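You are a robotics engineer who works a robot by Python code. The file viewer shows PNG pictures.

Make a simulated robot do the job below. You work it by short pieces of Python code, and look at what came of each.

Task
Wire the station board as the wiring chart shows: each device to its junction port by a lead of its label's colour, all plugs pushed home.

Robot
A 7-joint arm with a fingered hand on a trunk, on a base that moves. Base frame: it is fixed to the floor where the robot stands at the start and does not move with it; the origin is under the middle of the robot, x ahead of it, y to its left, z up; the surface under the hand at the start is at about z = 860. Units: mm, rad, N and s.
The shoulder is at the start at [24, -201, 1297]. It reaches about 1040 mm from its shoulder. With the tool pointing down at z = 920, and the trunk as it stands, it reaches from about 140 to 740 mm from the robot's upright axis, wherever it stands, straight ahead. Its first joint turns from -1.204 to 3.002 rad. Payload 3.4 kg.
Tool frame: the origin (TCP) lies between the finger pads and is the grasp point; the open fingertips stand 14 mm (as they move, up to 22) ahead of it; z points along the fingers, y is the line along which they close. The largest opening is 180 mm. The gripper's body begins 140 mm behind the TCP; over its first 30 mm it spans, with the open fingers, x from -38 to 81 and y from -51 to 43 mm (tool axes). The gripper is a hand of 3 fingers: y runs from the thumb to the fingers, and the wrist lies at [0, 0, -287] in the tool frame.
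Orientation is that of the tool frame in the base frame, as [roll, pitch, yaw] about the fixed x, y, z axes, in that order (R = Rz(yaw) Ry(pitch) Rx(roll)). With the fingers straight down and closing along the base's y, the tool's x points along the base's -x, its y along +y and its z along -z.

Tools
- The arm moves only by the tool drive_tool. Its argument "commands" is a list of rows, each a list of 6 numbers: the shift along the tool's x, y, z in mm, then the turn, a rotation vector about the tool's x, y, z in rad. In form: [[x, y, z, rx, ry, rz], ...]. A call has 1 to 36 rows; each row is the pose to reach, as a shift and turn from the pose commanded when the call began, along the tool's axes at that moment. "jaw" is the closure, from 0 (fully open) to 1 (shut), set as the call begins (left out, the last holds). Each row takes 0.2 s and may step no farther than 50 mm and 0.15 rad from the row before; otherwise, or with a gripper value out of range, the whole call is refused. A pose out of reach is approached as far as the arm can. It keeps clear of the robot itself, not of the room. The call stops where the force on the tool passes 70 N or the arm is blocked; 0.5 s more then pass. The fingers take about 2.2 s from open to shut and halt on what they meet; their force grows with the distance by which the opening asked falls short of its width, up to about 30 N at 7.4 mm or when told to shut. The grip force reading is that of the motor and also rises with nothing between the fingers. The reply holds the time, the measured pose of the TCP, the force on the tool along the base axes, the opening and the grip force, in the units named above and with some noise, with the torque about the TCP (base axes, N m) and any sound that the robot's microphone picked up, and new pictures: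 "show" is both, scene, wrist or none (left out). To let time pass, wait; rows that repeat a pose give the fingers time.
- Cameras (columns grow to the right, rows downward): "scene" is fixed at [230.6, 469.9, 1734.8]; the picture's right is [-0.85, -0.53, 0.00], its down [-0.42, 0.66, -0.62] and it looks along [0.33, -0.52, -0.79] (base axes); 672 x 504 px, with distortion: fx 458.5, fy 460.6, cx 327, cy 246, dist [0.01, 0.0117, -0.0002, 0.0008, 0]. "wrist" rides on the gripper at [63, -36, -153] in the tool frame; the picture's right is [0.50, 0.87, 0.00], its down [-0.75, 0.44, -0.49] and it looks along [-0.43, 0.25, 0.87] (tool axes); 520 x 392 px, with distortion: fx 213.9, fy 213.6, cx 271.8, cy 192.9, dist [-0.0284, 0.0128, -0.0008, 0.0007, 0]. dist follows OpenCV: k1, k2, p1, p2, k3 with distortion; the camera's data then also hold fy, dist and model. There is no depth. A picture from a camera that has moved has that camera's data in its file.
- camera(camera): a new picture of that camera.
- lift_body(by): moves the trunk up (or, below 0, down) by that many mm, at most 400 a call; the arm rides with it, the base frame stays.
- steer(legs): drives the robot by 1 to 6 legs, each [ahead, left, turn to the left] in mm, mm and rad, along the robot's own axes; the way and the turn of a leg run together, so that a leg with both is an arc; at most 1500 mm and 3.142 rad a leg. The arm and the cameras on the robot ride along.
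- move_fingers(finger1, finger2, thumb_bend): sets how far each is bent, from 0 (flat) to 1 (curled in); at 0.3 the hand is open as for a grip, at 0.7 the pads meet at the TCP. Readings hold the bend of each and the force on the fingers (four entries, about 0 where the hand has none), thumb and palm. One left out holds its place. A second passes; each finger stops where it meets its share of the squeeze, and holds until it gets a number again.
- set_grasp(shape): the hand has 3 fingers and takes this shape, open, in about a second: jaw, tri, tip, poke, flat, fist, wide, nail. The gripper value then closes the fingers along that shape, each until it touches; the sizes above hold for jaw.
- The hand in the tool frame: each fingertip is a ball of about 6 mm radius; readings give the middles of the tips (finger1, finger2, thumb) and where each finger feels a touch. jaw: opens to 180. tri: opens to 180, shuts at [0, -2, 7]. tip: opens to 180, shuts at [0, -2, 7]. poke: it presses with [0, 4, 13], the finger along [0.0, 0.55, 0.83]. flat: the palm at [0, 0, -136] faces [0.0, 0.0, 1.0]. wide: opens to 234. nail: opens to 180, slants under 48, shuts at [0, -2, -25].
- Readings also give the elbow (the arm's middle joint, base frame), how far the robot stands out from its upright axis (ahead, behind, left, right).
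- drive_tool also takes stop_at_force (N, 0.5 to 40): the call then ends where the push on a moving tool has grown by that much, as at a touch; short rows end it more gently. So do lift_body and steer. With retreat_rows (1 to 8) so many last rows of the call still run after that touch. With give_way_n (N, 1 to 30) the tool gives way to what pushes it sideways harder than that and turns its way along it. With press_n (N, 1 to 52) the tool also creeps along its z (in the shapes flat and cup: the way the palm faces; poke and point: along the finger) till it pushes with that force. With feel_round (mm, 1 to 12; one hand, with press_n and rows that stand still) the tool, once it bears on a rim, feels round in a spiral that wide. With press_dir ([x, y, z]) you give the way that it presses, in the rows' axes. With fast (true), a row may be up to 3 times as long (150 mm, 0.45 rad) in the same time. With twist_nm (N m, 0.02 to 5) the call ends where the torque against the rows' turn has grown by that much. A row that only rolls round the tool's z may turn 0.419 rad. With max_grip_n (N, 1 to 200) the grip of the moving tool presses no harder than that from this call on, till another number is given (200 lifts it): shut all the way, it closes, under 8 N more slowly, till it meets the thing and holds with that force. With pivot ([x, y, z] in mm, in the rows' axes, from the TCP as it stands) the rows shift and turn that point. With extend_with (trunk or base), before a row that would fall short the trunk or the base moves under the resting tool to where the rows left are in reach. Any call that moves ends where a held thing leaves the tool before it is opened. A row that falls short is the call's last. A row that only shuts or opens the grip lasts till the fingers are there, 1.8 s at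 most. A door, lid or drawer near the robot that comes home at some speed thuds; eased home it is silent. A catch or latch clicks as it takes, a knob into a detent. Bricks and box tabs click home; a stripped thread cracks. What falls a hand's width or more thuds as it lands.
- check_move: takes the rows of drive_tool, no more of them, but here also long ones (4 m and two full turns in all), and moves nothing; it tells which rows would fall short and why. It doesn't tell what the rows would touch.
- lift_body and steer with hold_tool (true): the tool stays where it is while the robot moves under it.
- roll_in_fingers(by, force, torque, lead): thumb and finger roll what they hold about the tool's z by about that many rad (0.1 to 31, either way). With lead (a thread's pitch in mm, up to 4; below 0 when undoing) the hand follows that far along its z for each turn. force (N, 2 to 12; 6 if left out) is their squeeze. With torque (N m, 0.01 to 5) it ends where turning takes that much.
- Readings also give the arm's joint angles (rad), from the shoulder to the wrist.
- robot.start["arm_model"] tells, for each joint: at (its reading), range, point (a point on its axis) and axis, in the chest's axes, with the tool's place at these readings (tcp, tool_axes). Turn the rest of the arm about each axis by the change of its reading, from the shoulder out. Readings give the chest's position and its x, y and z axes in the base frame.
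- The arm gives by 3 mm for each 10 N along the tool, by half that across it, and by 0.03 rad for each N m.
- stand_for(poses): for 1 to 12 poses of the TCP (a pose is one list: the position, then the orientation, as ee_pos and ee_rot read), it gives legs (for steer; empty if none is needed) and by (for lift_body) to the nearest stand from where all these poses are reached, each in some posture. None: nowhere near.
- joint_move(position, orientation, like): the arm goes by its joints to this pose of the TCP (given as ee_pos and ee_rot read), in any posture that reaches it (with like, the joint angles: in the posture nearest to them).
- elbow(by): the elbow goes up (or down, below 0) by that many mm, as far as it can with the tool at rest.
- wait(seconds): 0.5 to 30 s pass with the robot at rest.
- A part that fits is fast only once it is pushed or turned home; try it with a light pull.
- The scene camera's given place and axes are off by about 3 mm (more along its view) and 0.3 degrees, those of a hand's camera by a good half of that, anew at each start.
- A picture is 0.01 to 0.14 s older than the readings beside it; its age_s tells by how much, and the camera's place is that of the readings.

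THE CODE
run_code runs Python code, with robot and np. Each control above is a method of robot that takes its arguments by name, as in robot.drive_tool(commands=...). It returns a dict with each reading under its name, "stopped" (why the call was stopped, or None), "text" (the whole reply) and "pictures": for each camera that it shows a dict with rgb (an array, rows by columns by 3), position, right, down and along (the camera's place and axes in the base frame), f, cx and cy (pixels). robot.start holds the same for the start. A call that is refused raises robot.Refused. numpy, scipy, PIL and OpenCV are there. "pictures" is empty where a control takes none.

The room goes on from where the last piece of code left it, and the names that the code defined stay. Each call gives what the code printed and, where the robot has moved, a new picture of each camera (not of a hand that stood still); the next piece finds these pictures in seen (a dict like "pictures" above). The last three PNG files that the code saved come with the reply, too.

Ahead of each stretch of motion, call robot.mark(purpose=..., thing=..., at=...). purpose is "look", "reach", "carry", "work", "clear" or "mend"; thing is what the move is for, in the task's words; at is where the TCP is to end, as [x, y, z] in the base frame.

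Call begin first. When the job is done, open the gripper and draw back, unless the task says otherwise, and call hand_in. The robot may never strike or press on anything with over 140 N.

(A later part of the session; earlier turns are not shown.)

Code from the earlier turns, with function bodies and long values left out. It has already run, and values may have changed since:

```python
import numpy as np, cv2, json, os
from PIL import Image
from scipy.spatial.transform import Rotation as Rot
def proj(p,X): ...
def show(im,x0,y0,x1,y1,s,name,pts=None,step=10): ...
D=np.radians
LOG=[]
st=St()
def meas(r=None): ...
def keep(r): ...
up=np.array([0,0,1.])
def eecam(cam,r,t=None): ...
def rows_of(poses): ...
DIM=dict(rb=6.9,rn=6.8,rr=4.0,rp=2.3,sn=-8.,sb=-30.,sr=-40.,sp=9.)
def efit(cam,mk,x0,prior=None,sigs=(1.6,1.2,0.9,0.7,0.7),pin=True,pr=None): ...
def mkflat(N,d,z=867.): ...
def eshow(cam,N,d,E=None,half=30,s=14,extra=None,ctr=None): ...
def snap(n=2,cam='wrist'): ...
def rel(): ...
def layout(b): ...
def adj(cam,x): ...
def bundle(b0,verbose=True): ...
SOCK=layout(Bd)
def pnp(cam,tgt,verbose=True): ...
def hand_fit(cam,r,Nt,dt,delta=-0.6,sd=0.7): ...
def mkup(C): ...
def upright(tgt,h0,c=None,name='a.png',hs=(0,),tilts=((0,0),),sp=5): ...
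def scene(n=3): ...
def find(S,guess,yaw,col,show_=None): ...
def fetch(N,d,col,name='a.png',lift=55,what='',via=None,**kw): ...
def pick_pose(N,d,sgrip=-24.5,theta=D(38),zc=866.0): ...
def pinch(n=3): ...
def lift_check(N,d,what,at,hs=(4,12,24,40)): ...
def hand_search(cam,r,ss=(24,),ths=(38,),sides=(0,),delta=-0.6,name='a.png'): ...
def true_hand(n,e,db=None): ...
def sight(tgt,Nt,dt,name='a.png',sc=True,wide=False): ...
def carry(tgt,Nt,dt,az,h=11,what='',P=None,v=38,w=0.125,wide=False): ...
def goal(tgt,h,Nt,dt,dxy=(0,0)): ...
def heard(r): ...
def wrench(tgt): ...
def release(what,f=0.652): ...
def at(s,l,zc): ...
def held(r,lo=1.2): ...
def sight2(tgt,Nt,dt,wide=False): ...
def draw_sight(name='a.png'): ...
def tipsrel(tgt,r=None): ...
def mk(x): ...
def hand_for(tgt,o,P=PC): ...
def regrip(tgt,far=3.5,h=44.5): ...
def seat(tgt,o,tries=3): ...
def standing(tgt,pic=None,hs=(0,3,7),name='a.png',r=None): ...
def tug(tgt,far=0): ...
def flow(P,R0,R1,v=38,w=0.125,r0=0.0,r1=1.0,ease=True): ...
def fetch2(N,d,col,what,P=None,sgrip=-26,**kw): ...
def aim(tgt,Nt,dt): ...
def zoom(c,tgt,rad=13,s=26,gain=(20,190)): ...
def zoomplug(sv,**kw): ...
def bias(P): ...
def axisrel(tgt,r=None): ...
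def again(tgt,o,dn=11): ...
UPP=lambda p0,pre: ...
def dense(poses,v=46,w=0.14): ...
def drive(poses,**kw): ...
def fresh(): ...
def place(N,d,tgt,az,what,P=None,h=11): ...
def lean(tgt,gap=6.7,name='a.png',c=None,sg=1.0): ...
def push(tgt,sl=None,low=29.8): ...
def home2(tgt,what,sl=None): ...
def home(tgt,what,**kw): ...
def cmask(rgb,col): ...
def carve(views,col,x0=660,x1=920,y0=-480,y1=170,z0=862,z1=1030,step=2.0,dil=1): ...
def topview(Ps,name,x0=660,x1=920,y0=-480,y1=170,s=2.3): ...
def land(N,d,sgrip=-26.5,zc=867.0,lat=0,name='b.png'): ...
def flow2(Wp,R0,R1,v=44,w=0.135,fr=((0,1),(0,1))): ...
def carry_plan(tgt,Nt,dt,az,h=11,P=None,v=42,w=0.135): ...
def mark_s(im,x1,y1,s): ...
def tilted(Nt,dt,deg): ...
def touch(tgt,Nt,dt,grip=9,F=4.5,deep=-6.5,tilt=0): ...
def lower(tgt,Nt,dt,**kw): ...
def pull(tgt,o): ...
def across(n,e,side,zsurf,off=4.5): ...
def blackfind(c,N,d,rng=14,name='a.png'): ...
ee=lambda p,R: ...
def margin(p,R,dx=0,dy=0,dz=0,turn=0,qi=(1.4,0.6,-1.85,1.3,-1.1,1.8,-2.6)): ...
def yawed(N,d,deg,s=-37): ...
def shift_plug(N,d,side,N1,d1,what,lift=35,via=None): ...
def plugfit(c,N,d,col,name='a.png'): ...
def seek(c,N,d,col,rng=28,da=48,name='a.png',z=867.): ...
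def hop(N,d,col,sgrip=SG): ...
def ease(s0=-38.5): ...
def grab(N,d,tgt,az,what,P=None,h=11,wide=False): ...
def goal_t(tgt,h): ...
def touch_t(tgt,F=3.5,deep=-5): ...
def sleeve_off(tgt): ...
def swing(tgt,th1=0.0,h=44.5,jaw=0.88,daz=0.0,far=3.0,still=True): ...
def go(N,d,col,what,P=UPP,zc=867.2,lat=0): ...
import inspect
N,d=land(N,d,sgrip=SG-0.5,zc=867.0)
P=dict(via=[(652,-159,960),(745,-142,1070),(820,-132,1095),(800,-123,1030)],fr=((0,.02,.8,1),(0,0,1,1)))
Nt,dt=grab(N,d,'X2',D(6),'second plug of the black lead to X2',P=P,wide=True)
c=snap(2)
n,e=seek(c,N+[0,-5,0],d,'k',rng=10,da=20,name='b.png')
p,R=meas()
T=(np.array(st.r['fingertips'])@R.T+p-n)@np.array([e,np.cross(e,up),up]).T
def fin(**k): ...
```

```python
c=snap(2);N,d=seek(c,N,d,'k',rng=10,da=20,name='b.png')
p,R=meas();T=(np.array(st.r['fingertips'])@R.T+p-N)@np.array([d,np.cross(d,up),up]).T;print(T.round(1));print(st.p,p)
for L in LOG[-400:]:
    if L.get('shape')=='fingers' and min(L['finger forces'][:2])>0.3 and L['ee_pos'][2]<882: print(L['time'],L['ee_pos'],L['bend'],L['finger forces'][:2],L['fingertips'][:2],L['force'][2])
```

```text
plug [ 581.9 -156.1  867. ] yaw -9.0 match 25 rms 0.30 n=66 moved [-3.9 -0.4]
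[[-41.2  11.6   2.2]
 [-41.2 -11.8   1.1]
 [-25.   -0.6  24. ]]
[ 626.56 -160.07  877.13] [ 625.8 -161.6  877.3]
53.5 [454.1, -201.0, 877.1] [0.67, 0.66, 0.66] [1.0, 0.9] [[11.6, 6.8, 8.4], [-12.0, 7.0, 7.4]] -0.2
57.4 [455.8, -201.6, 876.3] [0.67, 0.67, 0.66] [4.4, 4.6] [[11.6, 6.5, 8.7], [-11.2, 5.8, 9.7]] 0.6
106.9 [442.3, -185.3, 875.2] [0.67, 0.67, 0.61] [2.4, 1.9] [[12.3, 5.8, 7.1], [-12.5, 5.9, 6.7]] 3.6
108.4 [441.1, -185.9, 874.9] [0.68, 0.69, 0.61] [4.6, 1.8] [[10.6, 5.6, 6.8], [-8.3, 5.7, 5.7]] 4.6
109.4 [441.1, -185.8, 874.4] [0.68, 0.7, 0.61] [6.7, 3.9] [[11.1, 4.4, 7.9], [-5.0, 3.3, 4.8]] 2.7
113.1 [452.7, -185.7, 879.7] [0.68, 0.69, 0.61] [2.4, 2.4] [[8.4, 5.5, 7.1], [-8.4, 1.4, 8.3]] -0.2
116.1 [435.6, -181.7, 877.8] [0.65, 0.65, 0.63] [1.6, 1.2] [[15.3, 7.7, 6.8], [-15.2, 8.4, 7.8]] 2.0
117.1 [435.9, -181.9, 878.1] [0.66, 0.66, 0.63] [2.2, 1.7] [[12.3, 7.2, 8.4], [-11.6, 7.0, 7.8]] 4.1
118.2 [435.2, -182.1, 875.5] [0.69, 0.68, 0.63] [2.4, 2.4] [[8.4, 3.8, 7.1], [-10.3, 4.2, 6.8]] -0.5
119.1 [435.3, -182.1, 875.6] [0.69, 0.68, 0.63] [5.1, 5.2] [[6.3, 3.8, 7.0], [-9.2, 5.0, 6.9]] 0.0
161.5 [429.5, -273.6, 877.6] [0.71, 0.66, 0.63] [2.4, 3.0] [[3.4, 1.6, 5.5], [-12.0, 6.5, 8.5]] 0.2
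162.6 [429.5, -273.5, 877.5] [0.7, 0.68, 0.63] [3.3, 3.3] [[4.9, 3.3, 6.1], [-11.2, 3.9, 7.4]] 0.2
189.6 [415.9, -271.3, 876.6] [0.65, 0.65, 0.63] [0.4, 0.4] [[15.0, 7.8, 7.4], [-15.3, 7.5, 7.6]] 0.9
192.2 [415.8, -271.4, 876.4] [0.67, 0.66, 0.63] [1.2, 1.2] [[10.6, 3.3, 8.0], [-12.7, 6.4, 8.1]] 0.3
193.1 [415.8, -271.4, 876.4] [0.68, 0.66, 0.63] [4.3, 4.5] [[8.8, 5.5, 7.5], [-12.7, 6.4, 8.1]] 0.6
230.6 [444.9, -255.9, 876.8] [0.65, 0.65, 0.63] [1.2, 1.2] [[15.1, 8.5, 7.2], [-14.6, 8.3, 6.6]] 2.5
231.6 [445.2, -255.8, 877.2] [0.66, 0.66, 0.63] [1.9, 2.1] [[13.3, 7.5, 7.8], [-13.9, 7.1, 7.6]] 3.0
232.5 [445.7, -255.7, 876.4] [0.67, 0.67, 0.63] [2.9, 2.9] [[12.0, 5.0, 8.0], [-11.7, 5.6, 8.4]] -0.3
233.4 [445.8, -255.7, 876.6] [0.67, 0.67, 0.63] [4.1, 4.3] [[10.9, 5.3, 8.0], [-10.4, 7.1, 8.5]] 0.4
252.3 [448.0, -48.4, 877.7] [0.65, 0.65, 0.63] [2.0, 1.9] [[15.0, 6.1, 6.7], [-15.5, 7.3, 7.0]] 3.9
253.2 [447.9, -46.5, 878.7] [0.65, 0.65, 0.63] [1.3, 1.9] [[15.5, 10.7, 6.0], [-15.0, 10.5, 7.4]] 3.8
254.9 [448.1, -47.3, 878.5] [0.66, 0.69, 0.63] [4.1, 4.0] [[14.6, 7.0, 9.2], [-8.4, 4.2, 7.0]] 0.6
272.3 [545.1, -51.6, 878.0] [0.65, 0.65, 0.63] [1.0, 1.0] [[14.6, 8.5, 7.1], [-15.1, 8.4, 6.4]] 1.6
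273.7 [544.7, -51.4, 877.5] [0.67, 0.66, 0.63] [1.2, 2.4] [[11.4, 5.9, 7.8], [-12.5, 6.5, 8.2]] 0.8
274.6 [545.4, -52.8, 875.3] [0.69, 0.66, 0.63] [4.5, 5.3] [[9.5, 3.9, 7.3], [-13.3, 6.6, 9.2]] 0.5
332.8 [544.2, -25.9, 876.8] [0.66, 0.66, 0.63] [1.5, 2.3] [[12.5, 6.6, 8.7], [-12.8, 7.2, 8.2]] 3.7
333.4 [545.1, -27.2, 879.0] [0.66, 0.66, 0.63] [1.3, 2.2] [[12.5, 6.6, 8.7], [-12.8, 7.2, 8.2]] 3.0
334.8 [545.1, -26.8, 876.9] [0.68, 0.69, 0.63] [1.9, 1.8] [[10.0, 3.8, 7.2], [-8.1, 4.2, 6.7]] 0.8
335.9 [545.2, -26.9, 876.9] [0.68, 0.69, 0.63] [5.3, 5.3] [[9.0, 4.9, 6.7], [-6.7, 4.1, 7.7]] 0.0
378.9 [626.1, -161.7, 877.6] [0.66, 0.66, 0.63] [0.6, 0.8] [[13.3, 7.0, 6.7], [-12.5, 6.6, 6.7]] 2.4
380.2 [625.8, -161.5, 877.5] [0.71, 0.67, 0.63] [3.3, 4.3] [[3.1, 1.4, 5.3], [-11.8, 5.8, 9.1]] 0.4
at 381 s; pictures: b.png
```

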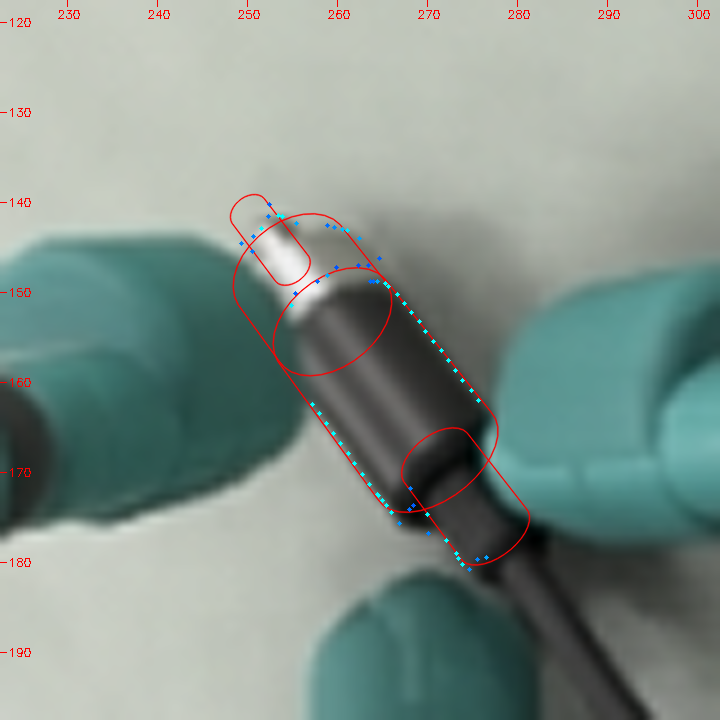

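```python
c=snap(1);(N,d),x,E,rms=efit(c,mkflat(N-d*2.5,d),[0,0,0],sigs=(1.2,0.8,0.7));print(N,d,rms,len(E[0]))
r=drive([(st.p-up*1.2,st.R)]);print(r['time'],r['ee_pos'],r['force'],r['finger forces'][:2])
r=fin(finger1=0.692,finger2=0.692)
if min(r['finger forces'][:2])<3.2: r=fin(finger1=0.706,finger2=0.706)
```

```text
[ 584.68 -156.13  867.  ] [-0.99  0.16  0.  ] 0.27156433246454875 76
381.9 [626.3, -162.4, 875.1] [0.2, -0.5, 0.8] [0.0, 1.2]
   382.9 [0.69, 0.68, 0.63] [3.7, 2.6] [[8.7, 5.3, 8.5], [-9.3, 2.5, 8.4]] [[3.7, 6.1, 9.5], [-5.2, 3.7, 8.0], None] z [865.8 868. ] Fz 1.23
   383.9 [0.69, 0.69, 0.63] [5.1, 6.0] [[9.6, 0.6, 8.5], [-6.7, 4.4, 8.0]] [[5.0, 1.5, 7.8], [-2.9, 5.5, 9.2], None] z [869.2 866.5] Fz 0.36
at 384 s; pictures: scene, wrist
```

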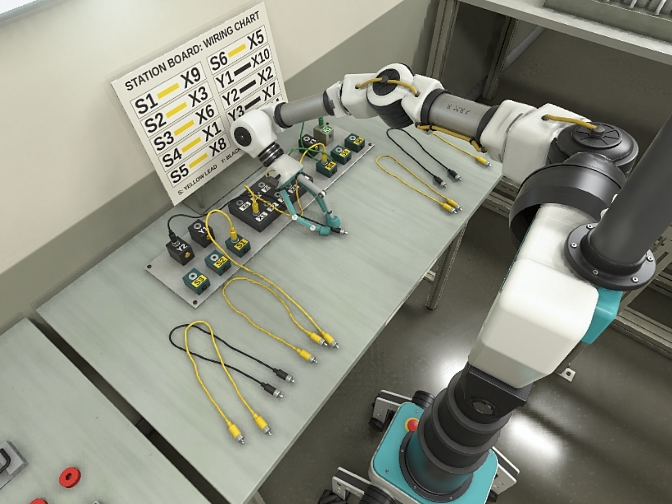

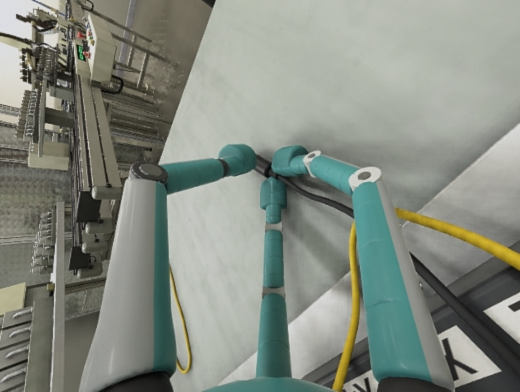

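```python
c=snap(2);show(c['rgb'].astype(np.uint8),220,120,330,230,8,'a.png')
S=scene(3);n,e=seek(S,N,d,'k',rng=16,da=40,name='b.png')
p,R=meas();T=(np.array(st.r['fingertips'])@R.T+p-n)@np.array([e,np.cross(e,up),up]).T;print(T.round(1))
show(S['rgb'].astype(np.uint8),300,200,370,260,12,'c.png');
```

```text
plug [ 583.9 -165.1  867. ] yaw 10.2 match 26 rms 0.34 n=95 moved [-0.7 -8.9]
[[-38.3   6.3   2.2]
 [-36.7 -10.2  -0.5]
 [-23.1  -0.1  21.6]]
at 384 s; pictures: a.png, b.png, c.png
```

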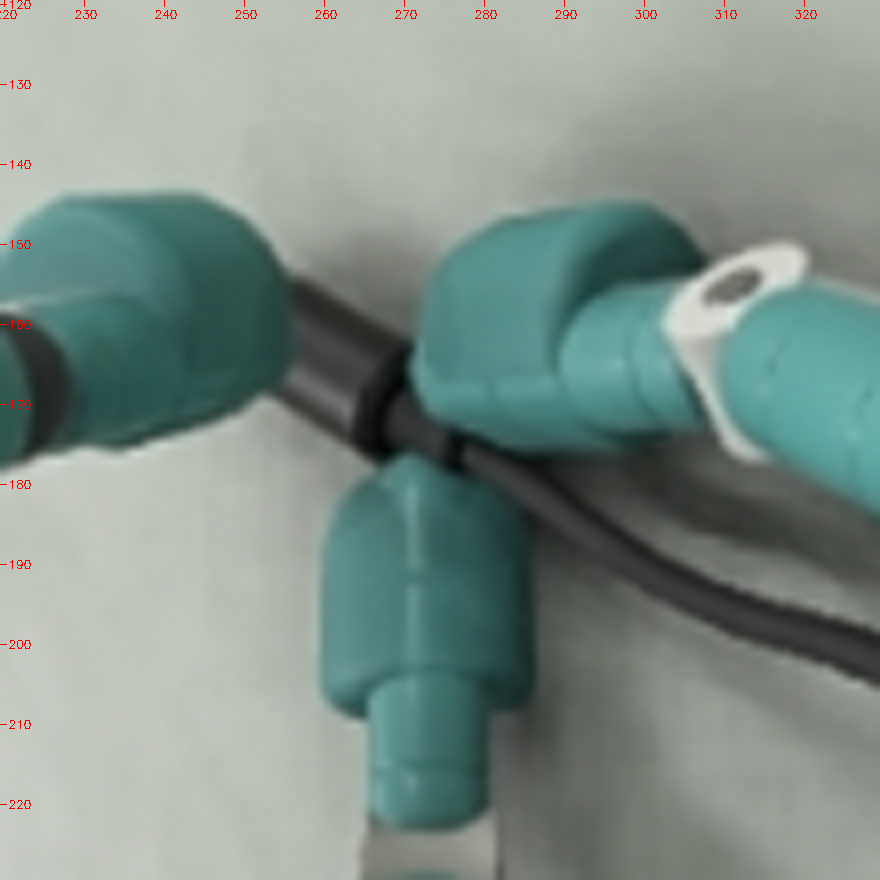

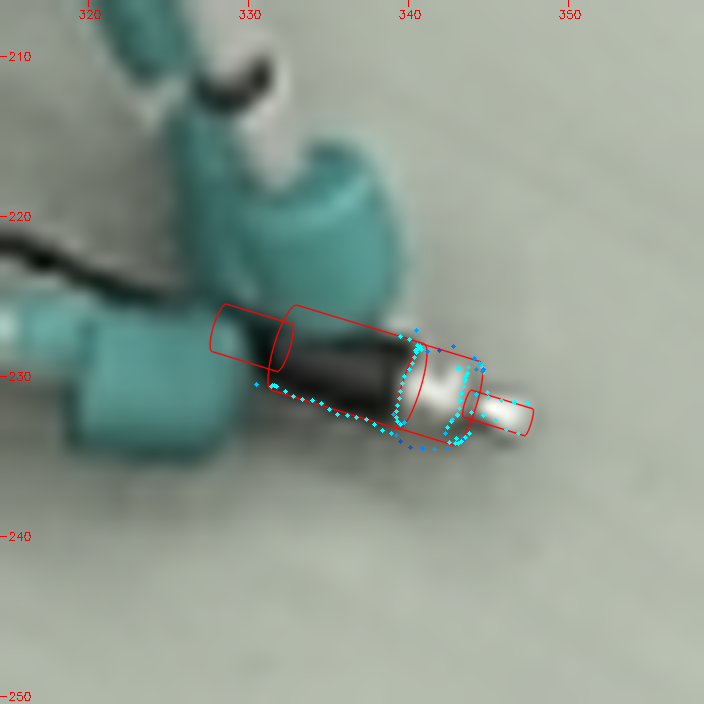

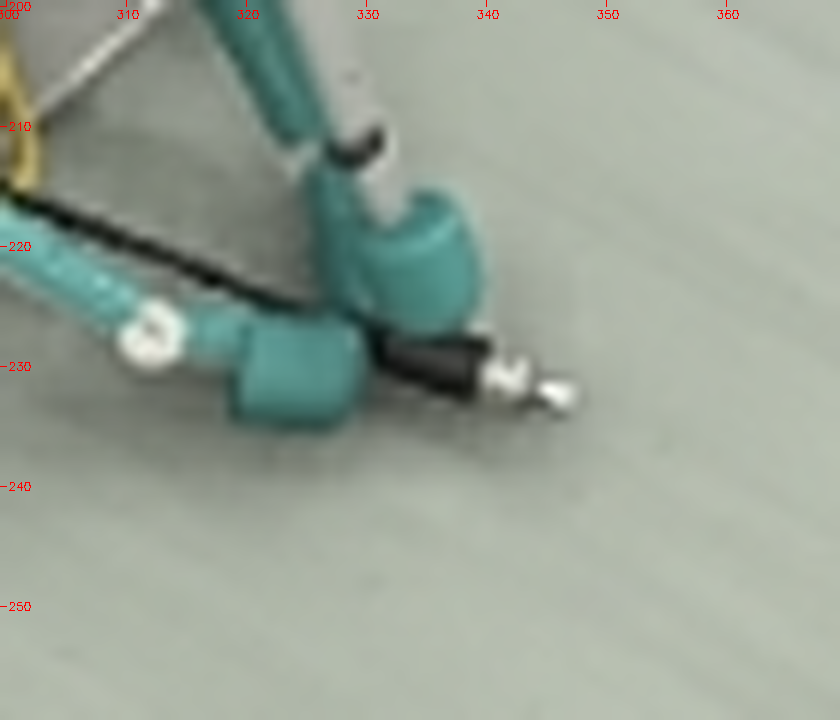

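```python
p,R=meas();Pm=np.mean(st.r['fingertips'][:2],0)@R.T+p
yaw=D(2);d=-np.array([np.cos(yaw),np.sin(yaw),0]);N=Pm+d*37.5;N[2]=867
Nt,dt=grab(N,d,'X2',D(6),'second plug of the black lead to X2',P=P,wide=True,h=13)
if Nt is not None:
    draw_sight('a.png');Image.fromarray(zoomplug(st.sv)).save('b.png');print(st.err,st.tilt,st.nE,st.nring)
```

```text
half width 8.4 centre 1.4 tips z [869.2 866.5] landing z 868.1
carried 388.6 None [774.7, -119.4, 966.2] ff [4.4, 4.5, 0.1, 0.0, 0.0, 0.1] [[8.9, 2.3, 8.9], [-6.7, 6.5, 7.9], [-0.6, -22.7, 6.8]] [[4.7, 4.3, 8.2], [-3.0, 4.4, 7.4], None] q [1.955, 0.716, -2.142, 1.941, -2.161, 1.054, -1.381]
score 19 N [-10.37 -17.37  39.  ] theta 34.5 side -16.6 tip [-13.22 -22.79  46.9 ] off x -0.3 n -0.6 s -39.3 rms 0.40 n=34
score 18 N [-10.14 -17.92  37.9 ] theta 36.1 side -16.7 tip [-13.   -23.57  45.63] off x -0.1 n -0.6 s -38.7 rms 0.41 n=32
score 17 N [  1.95 -21.4   29.38] theta 48.5 side 3.4 tip [  2.54 -28.88  36.  ] off x -1.1 n -1.4 s -33.2 rms 0.43 n=32
pnp [ 0.03  1.74 -0.52  3.38 -1.01  2.41] {'X6': 0.05, 'X10': 0.02, 'S5': 0.1, 'Y3': 0.13} TCP shift [ 0.33  2.35 -0.69]
tip - socket [ 2.8 -7.7 12.6] pin dir [ 0.01 -0.17 -0.98] 2.8 s
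[ 2.75 -7.66 12.64] 9.948850514053245 34 4
at 389 s; pictures: scene, wrist, a.png, b.png
```

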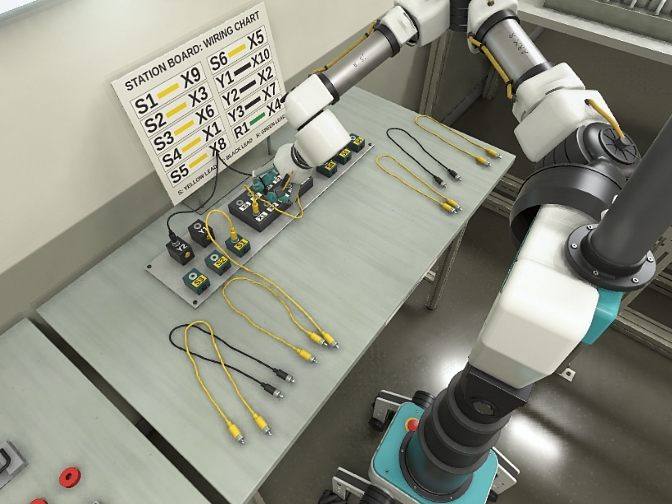

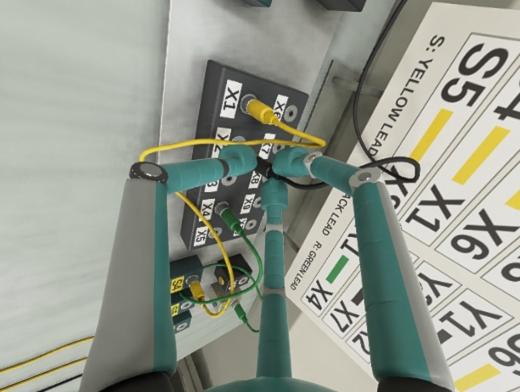

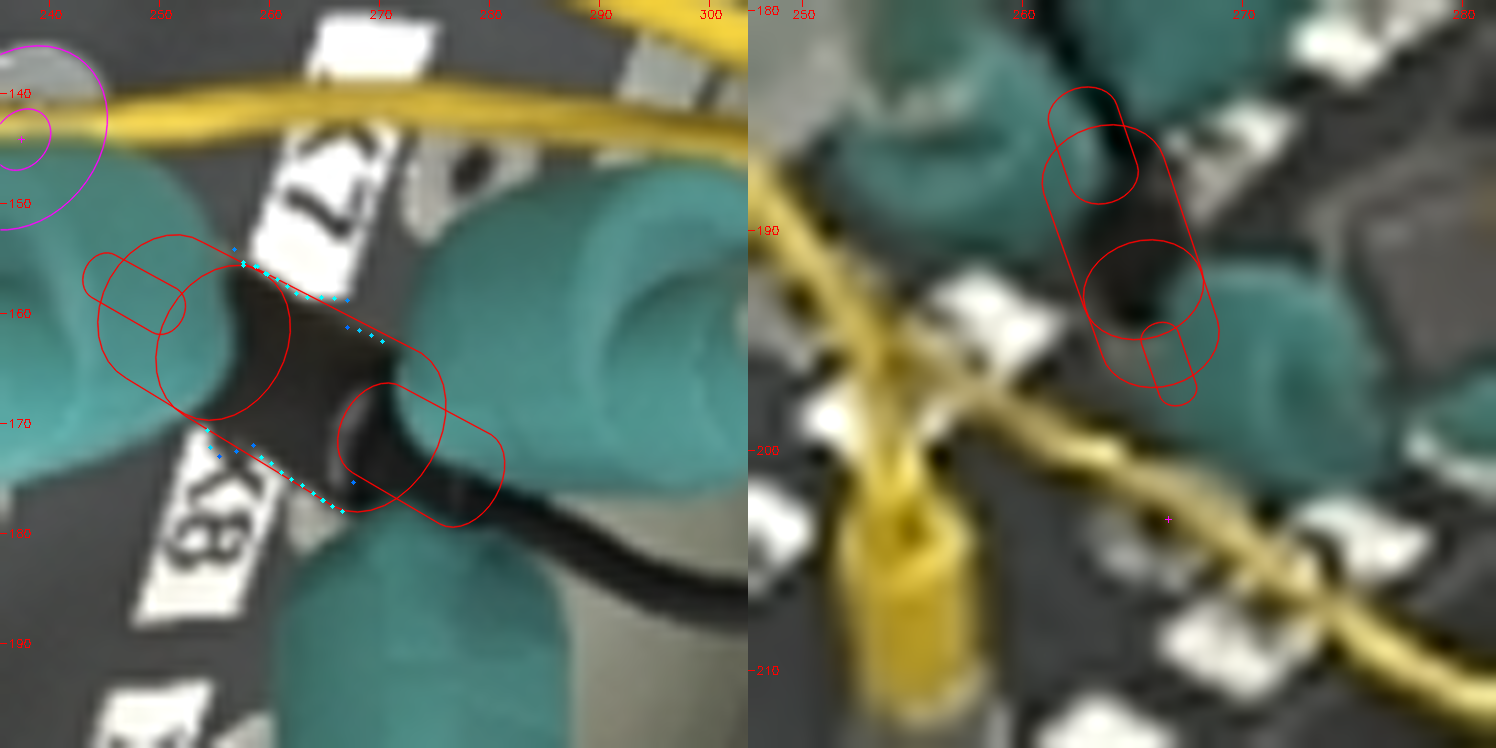

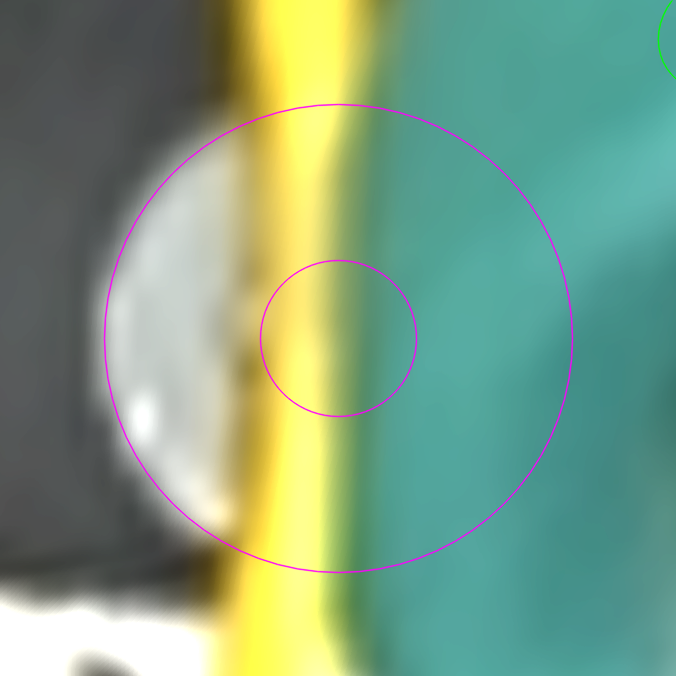

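```python
Nt=np.array([-10.2,-18.1,37.9]);th,sd=D(36.5),D(-16.6);dt=np.array([np.sin(sd),-np.cos(sd)*np.sin(th),np.cos(sd)*np.cos(th)])
ps=[goal('X2',h,Nt,dt) for h in (9,5,2.5,0.8,-0.6,-2,-3.4,-5)]
p0,R0=st.p.copy(),st.R.copy();rv=Rot.from_matrix(R0.T@ps[0][1]).as_rotvec();print(np.degrees(np.linalg.norm(rv)),ps[0][0]-p0)
ps=[((p0+ps[0][0])/2+up*1,R0@Rot.from_rotvec(rv/2).as_matrix())]+ps
t=robot.check_move(commands=rows_of(ps+[(ps[-1][0]-up*20,ps[-1][1])]))['text'];print(t)
robot.mark(purpose='carry',thing='second plug of the black lead into X2',at=[float(v) for v in ps[-1][0]])
r=drive(ps,stop_at_force=3.5,max_grip_n=9,show='both');print('touched',r['time'],r['stopped'] and r['stopped'][:17],r['ee_pos'],'F',r['force'],'ff',r['finger forces'],r['fingertips'])
p,R=meas();n2,e=true_hand(Nt,dt);print('tip - socket by the readings',(p+st.dp+R@(n2+e*DIM['sp'])-SOCK['X2']).round(1),heard(r))
Nt2,dt2=sight2('X2',Nt,dt);draw_sight('a.png');o=tipsrel('X2')
```

```text
15.10311063288976 [-2.21  0.18 -3.41]
every row is in reach
fingertips at the last pose, as now bent (base frame): [[782.0, -112.0, 927.0], [778.0, -128.0, 925.0], [762.0, -107.0, 911.0]]
touched 390.8 None [771.3, -118.5, 951.0] F [0.5, 0.2, 2.3] ff [4.7, 5.1, 0.0, 0.0, 0.0, 0.1] [[8.9, 2.3, 8.9], [-6.7, 6.5, 7.9], [-0.6, -22.7, 6.8]]
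tip - socket by the readings [-0.9  0.4 -2.7] []
score 29 N [-15.96 -11.24  51.85] theta 19.3 side -20.1 tip [-19.4  -14.35  60.71] off x -0.1 n -0.3 s -49.2 rms 0.24 n=56
score 28 N [-15.18 -11.43  49.73] theta 20.6 side -20.0 tip [-18.6  -14.74  58.52] off x -0.2 n -0.2 s -47.2 rms 0.29 n=55
pnp [ 1.09  2.17 -0.52  3.34 -1.08  2.71] {'X6': 0.0, 'X3': 0.03} TCP shift [ 1.44  2.8  -0.7 ]
tip - socket [ 13.3 -10.3 -10.6] pin dir [ 0.22 -0.19 -0.96] 1.2 s
   pinch rel socket (toward hand, left, up) [-0.6  1.  46.3] half width 7.8 F [0.5, 0.2, 2.3] ff [4.7, 5.1] 0.0 []
at 391 s; pictures: scene, wrist, a.png
```

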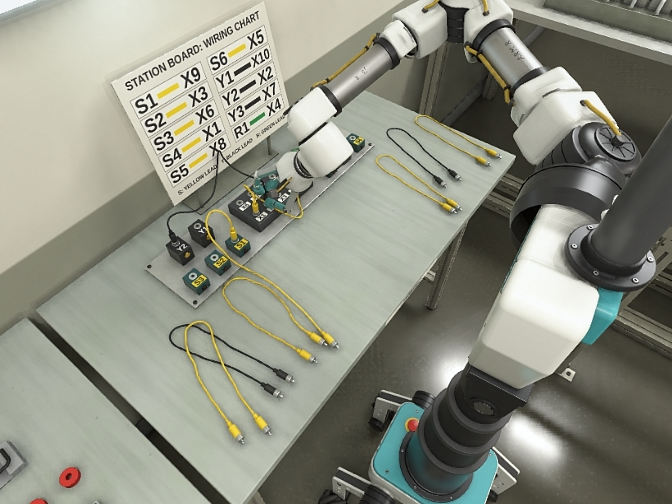

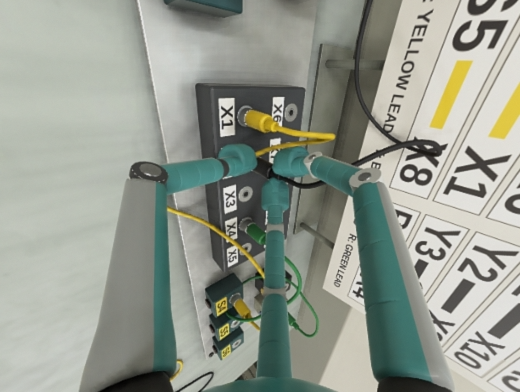

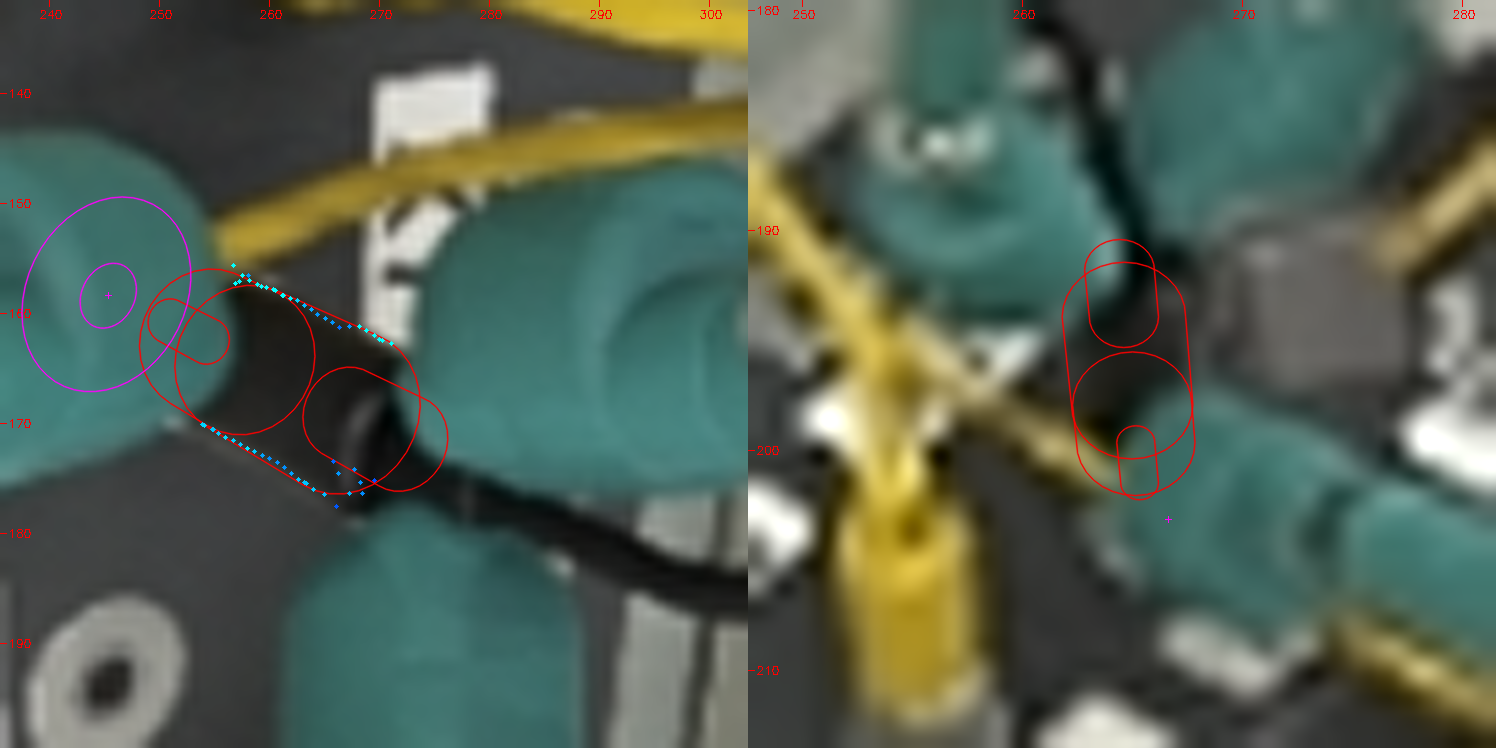

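```python
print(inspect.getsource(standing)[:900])
c=snap(4);c,o_,EE=pnp(c,'X2');st.cam=c
def gam(c,g=0.5):
    c=dict(c);c['rgb']=(255*(c['rgb']/255.)**g).astype(np.uint8);return c
cg=gam(c);M=SOCK['X2']
show(cg['rgb'],232,140,292,195,16,'a.png')
for gp in (6.7,):
    Image.fromarray(eshow(cg,M+up*gp,-up,None,half=30,s=16)).save('b.png')
S=scene(4);Image.fromarray(eshow(gam(S,0.6),M+up*6.7,-up,None,half=16,s=28)).save('c.png')
```

```text
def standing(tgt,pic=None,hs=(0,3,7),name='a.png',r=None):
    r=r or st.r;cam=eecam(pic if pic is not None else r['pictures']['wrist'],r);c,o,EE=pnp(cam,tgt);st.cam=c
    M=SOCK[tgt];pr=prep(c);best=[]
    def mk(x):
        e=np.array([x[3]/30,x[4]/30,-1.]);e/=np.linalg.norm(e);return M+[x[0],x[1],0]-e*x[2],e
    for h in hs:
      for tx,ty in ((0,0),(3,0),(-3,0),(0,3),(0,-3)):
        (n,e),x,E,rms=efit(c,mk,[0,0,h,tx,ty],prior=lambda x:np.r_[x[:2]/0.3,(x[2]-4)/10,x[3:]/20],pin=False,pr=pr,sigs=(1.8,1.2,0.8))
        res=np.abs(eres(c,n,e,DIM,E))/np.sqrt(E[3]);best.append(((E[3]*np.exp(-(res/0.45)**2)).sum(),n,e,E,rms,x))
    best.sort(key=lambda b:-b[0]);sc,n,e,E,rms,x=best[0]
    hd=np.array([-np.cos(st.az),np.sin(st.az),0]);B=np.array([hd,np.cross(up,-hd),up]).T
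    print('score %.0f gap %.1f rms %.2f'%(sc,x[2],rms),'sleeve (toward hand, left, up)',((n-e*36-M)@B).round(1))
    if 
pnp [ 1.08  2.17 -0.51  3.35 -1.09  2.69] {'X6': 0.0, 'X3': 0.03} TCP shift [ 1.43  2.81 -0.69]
at 391 s; pictures: a.png, b.png, c.png
```

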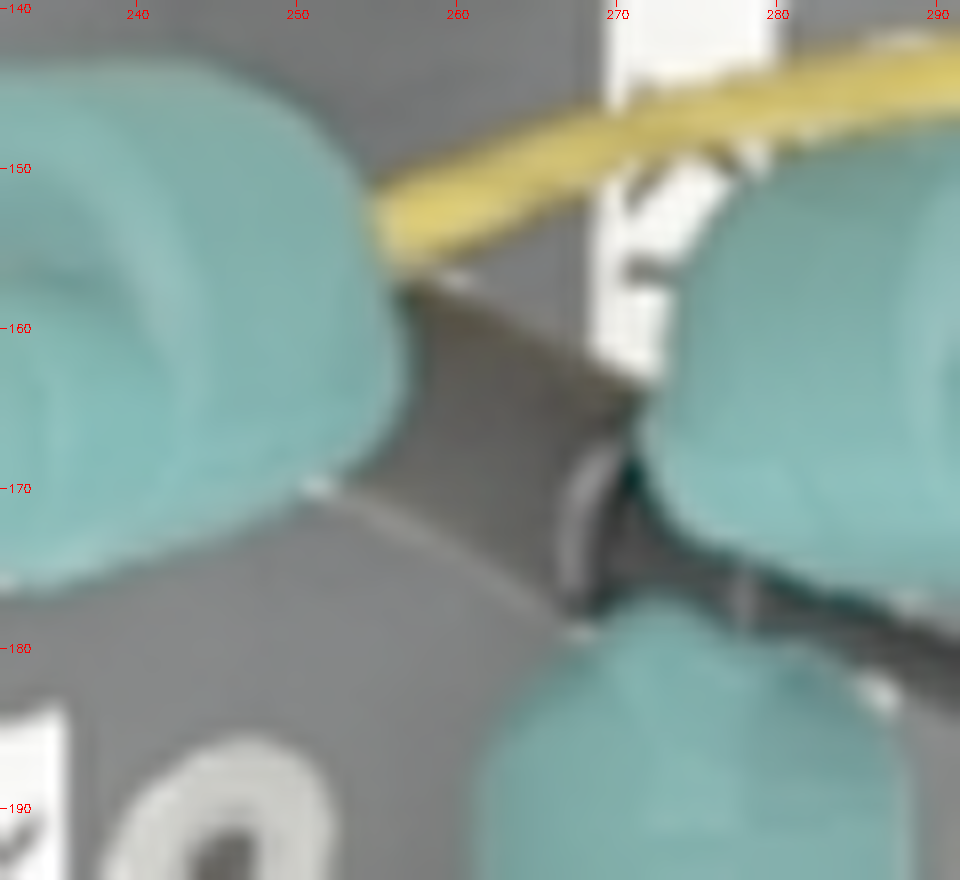

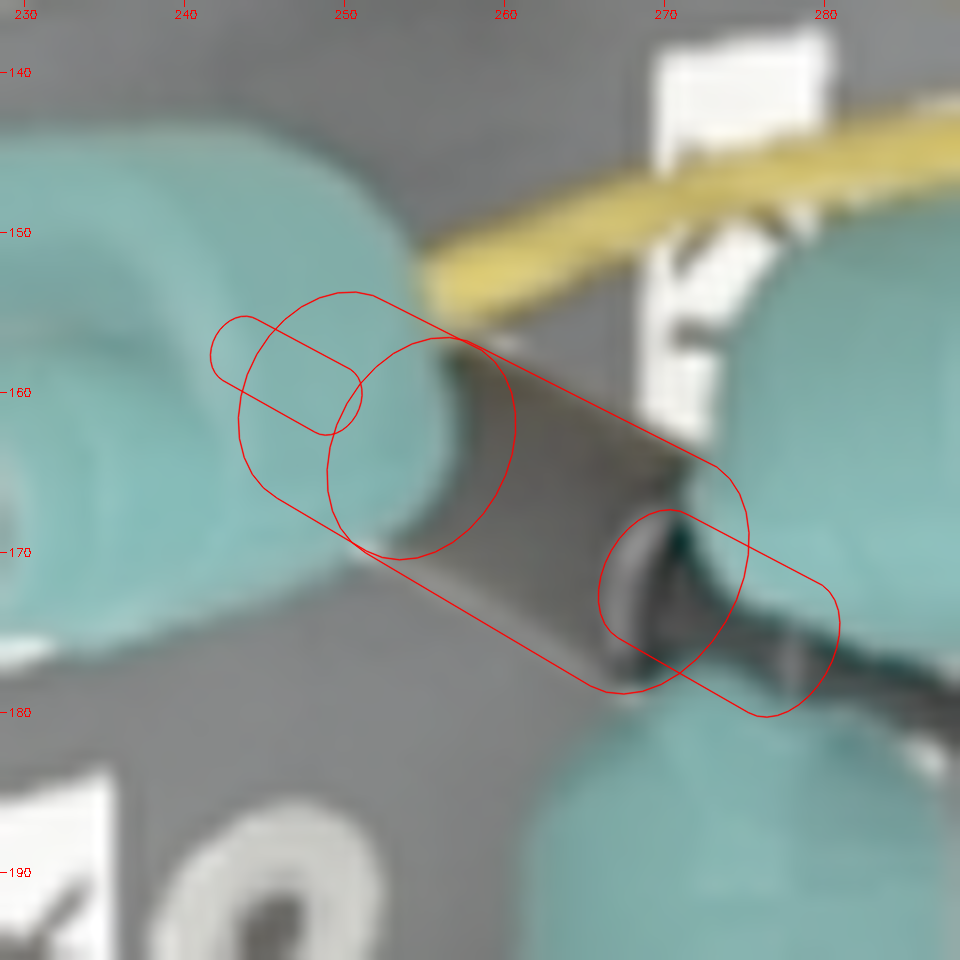

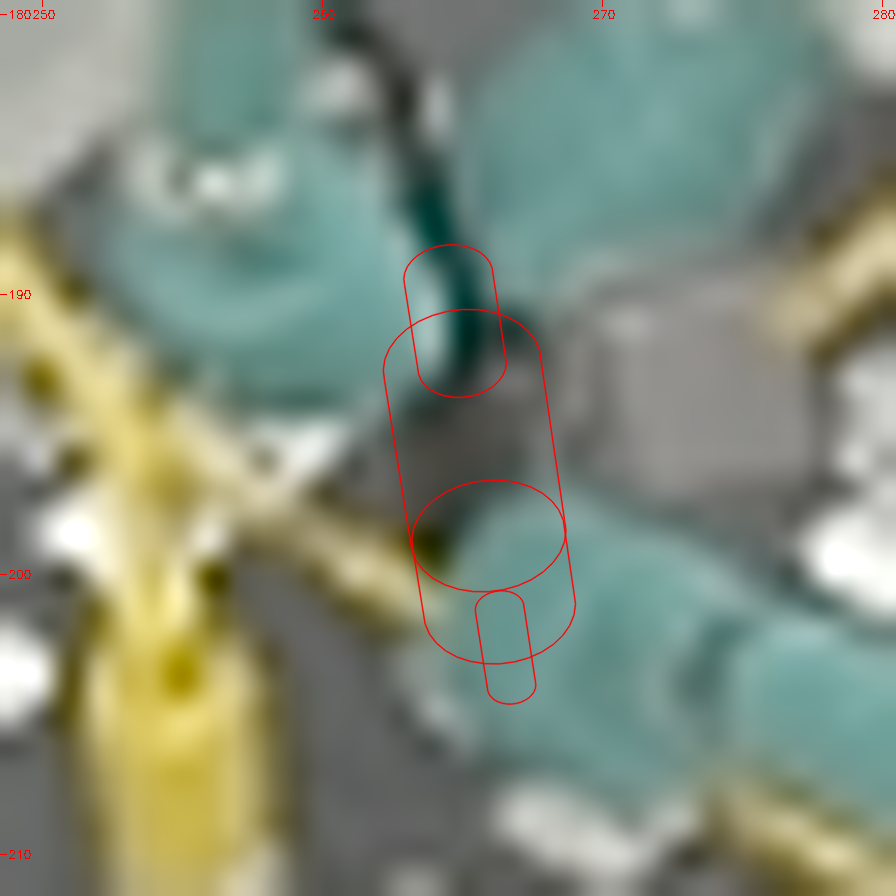

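```python
def stage(tgt,dn,back,left=0,n=3,g=1.0):
    hd=np.array([-np.cos(st.az),np.sin(st.az),0]);lf=np.cross(up,-hd);p0,R0=st.p.copy(),st.R.copy()
    fs={3:(.4,.78,1),4:(.28,.58,.84,1),5:(.2,.45,.68,.87,1)}[n]
    r=drive([(p0-up*dn*f+(hd*back+lf*left)*min(1,f*1.1),R0) for f in fs],show='wrist');print(r['time'],r['stopped']);o=tipsrel(tgt)
    pic=gam(r['pictures']['wrist'],g);st.gap,st.sl=standing(tgt,pic=pic,hs=(1,4,7),name='a.png');return o
robot.mark(purpose='work',thing='press the black plug home in X2',at=[float(v) for v in st.p-up*14])
o=stage('X2',7.0,2.6,left=-0.3,g=0.6)
```

```text
391.7 None
   pinch rel socket (toward hand, left, up) [ 0.9  2.4 41.5] half width 6.8 F [-0.5, 0.4, 3.9] ff [5.7, 5.1] 0.0 []
pnp [ 0.48  1.42 -0.28  3.52 -1.28  3.  ] {'X6': 0.03, 'X3': 0.03, 'S5': 0.02} TCP shift [ 0.87  2.11 -0.45]
score 24 gap 12.2 rms 0.29 sleeve (toward hand, left, up) [ 8.7  4.6 47.2]
at 392 s; pictures: scene, wrist, a.png
```

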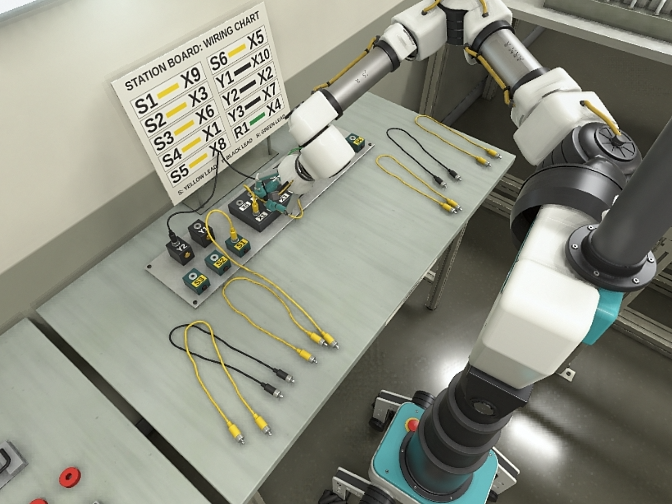

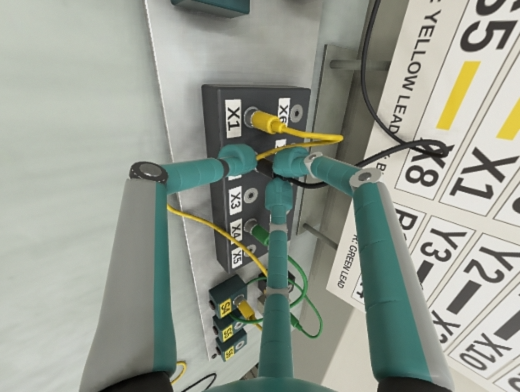

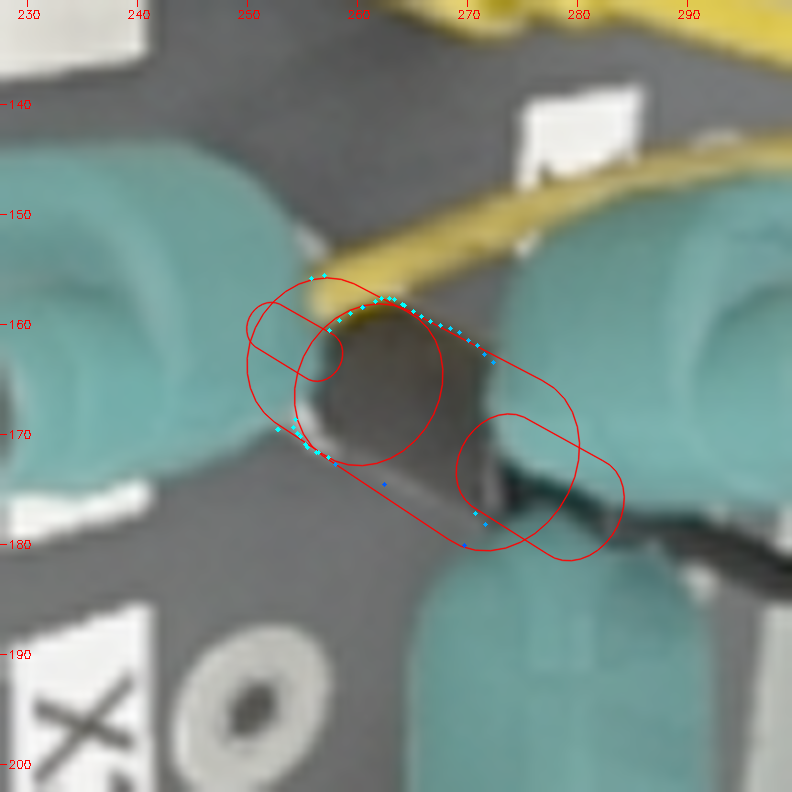

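```python
print(st.r['fingertips'],st.r['touch'],st.r['bend'],st.r['ee_pos'],st.p)
c=snap(4);c,o_,EE=pnp(c,'X2');st.cam=c;cg=gam(c)
a=eshow(cg,M+up*6.7,-up,None,half=26,s=14);
cc=proj(c,M+up*22).astype(int);b=show(cg['rgb'],cc[0]-26,cc[1]-26,cc[0]+26,cc[1]+26,14,None)
Image.fromarray(np.hstack([a,b[:a.shape[0]]])).save('a.png')
S=scene(4);Image.fromarray(eshow(gam(S,0.6),M+up*6.7,-up,None,half=16,s=28)).save('c.png')
```

```text
[[8.9, 2.3, 8.9], [-4.8, 8.4, 8.1], [-0.6, -22.7, 6.8]] [[6.4, 4.7, 9.9], [-1.4, 8.5, 9.2], None] [0.69, 0.69, 0.63] [768.8, -117.3, 945.4] [ 768.52 -118.79  941.41]
pnp [ 0.58  1.74 -0.22  2.87 -0.94  1.84] {'X6': 0.01, 'X3': 0.02} TCP shift [ 0.84  2.24 -0.37]
at 392 s; pictures: a.png, c.png
```

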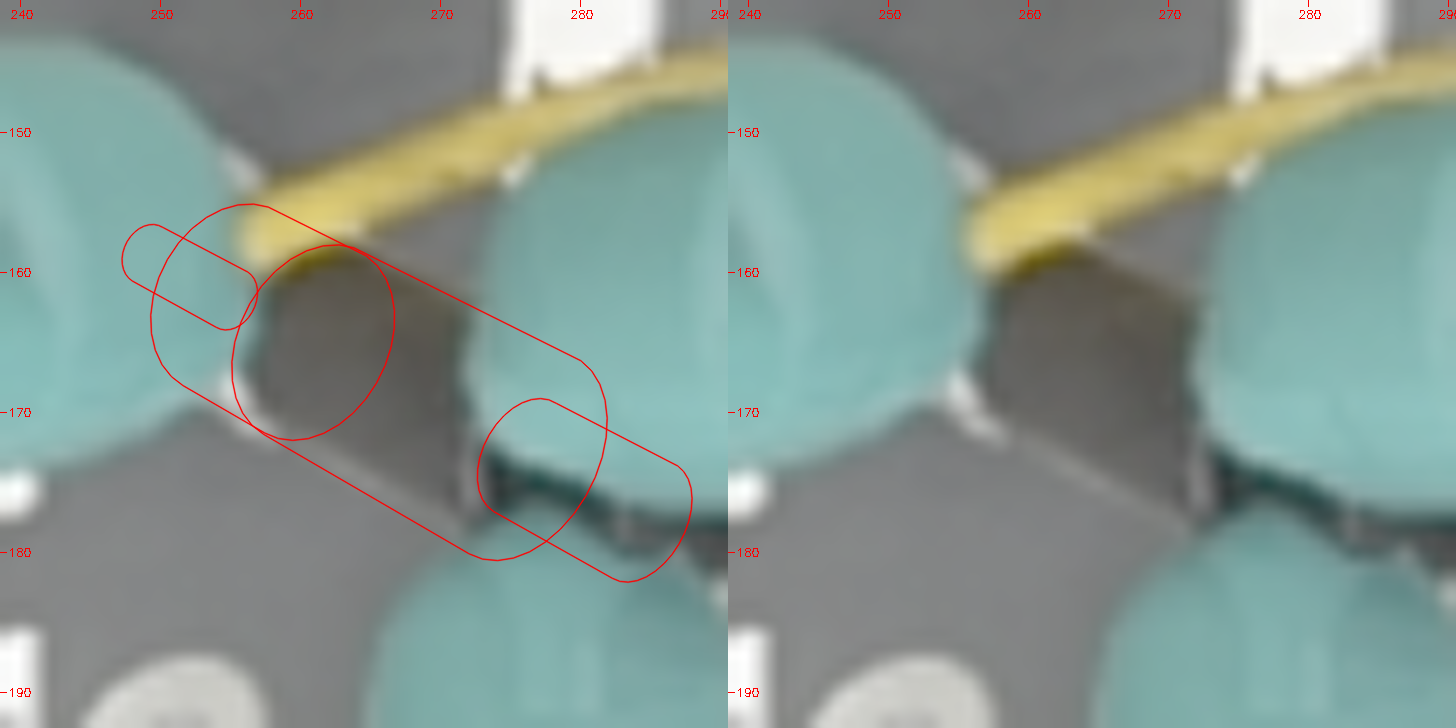

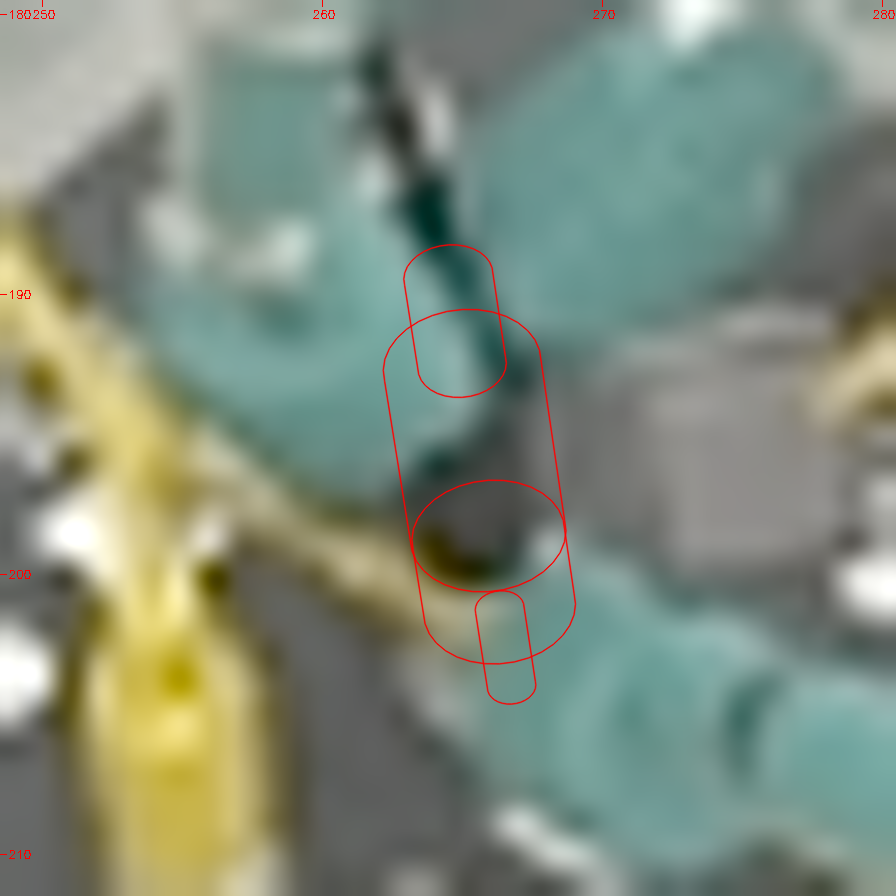

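```python
def look2(tgt,gp=6.7,g=0.5,name='a.png',fresh_=False):
    c=snap(3) if fresh_ else eecam(st.r['pictures']['wrist'],st.r);c,o_,EE=pnp(c,tgt,verbose=False);st.cam=c;cg=gam(c,g);M=SOCK[tgt]
    a=eshow(cg,M+up*gp,-up,None,half=26,s=14);cc=proj(c,M+up*(gp+15)).astype(int);b=show(cg['rgb'],cc[0]-26,cc[1]-26,cc[0]+26,cc[1]+26,14,None)
    Image.fromarray(np.hstack([a,b[:a.shape[0]]])).save(name)
o=stage('X2',6.5,2.0,left=-0.8,g=0.6);print(st.r['fingertips'],st.r['touch'],st.r['ee_pos']);look2('X2',5.0,fresh_=True)
```

```text
392.7 None
   pinch rel socket (toward hand, left, up) [ 0.8  3.2 38.7] half width 7.6 F [0.4, 1.1, 9.3] ff [8.1, 4.7] 0.0 []
pnp [-0.16  0.56 -1.08  3.46 -0.57  4.47] {'X6': 0.06, 'X3': 0.11, 'S5': 0.05} TCP shift [ 0.27  1.37 -1.31]
score 26 gap 4.4 rms 0.44 sleeve (toward hand, left, up) [-2.4  0.9 40.4]
[[11.1, 3.4, 9.4], [-4.1, 10.1, 7.3], [-0.6, -22.7, 6.8]] [[7.9, 6.0, 12.5], [-1.2, 9.2, 10.3], None] [767.6, -117.0, 941.2]
at 393 s; pictures: scene, wrist, a.png
```

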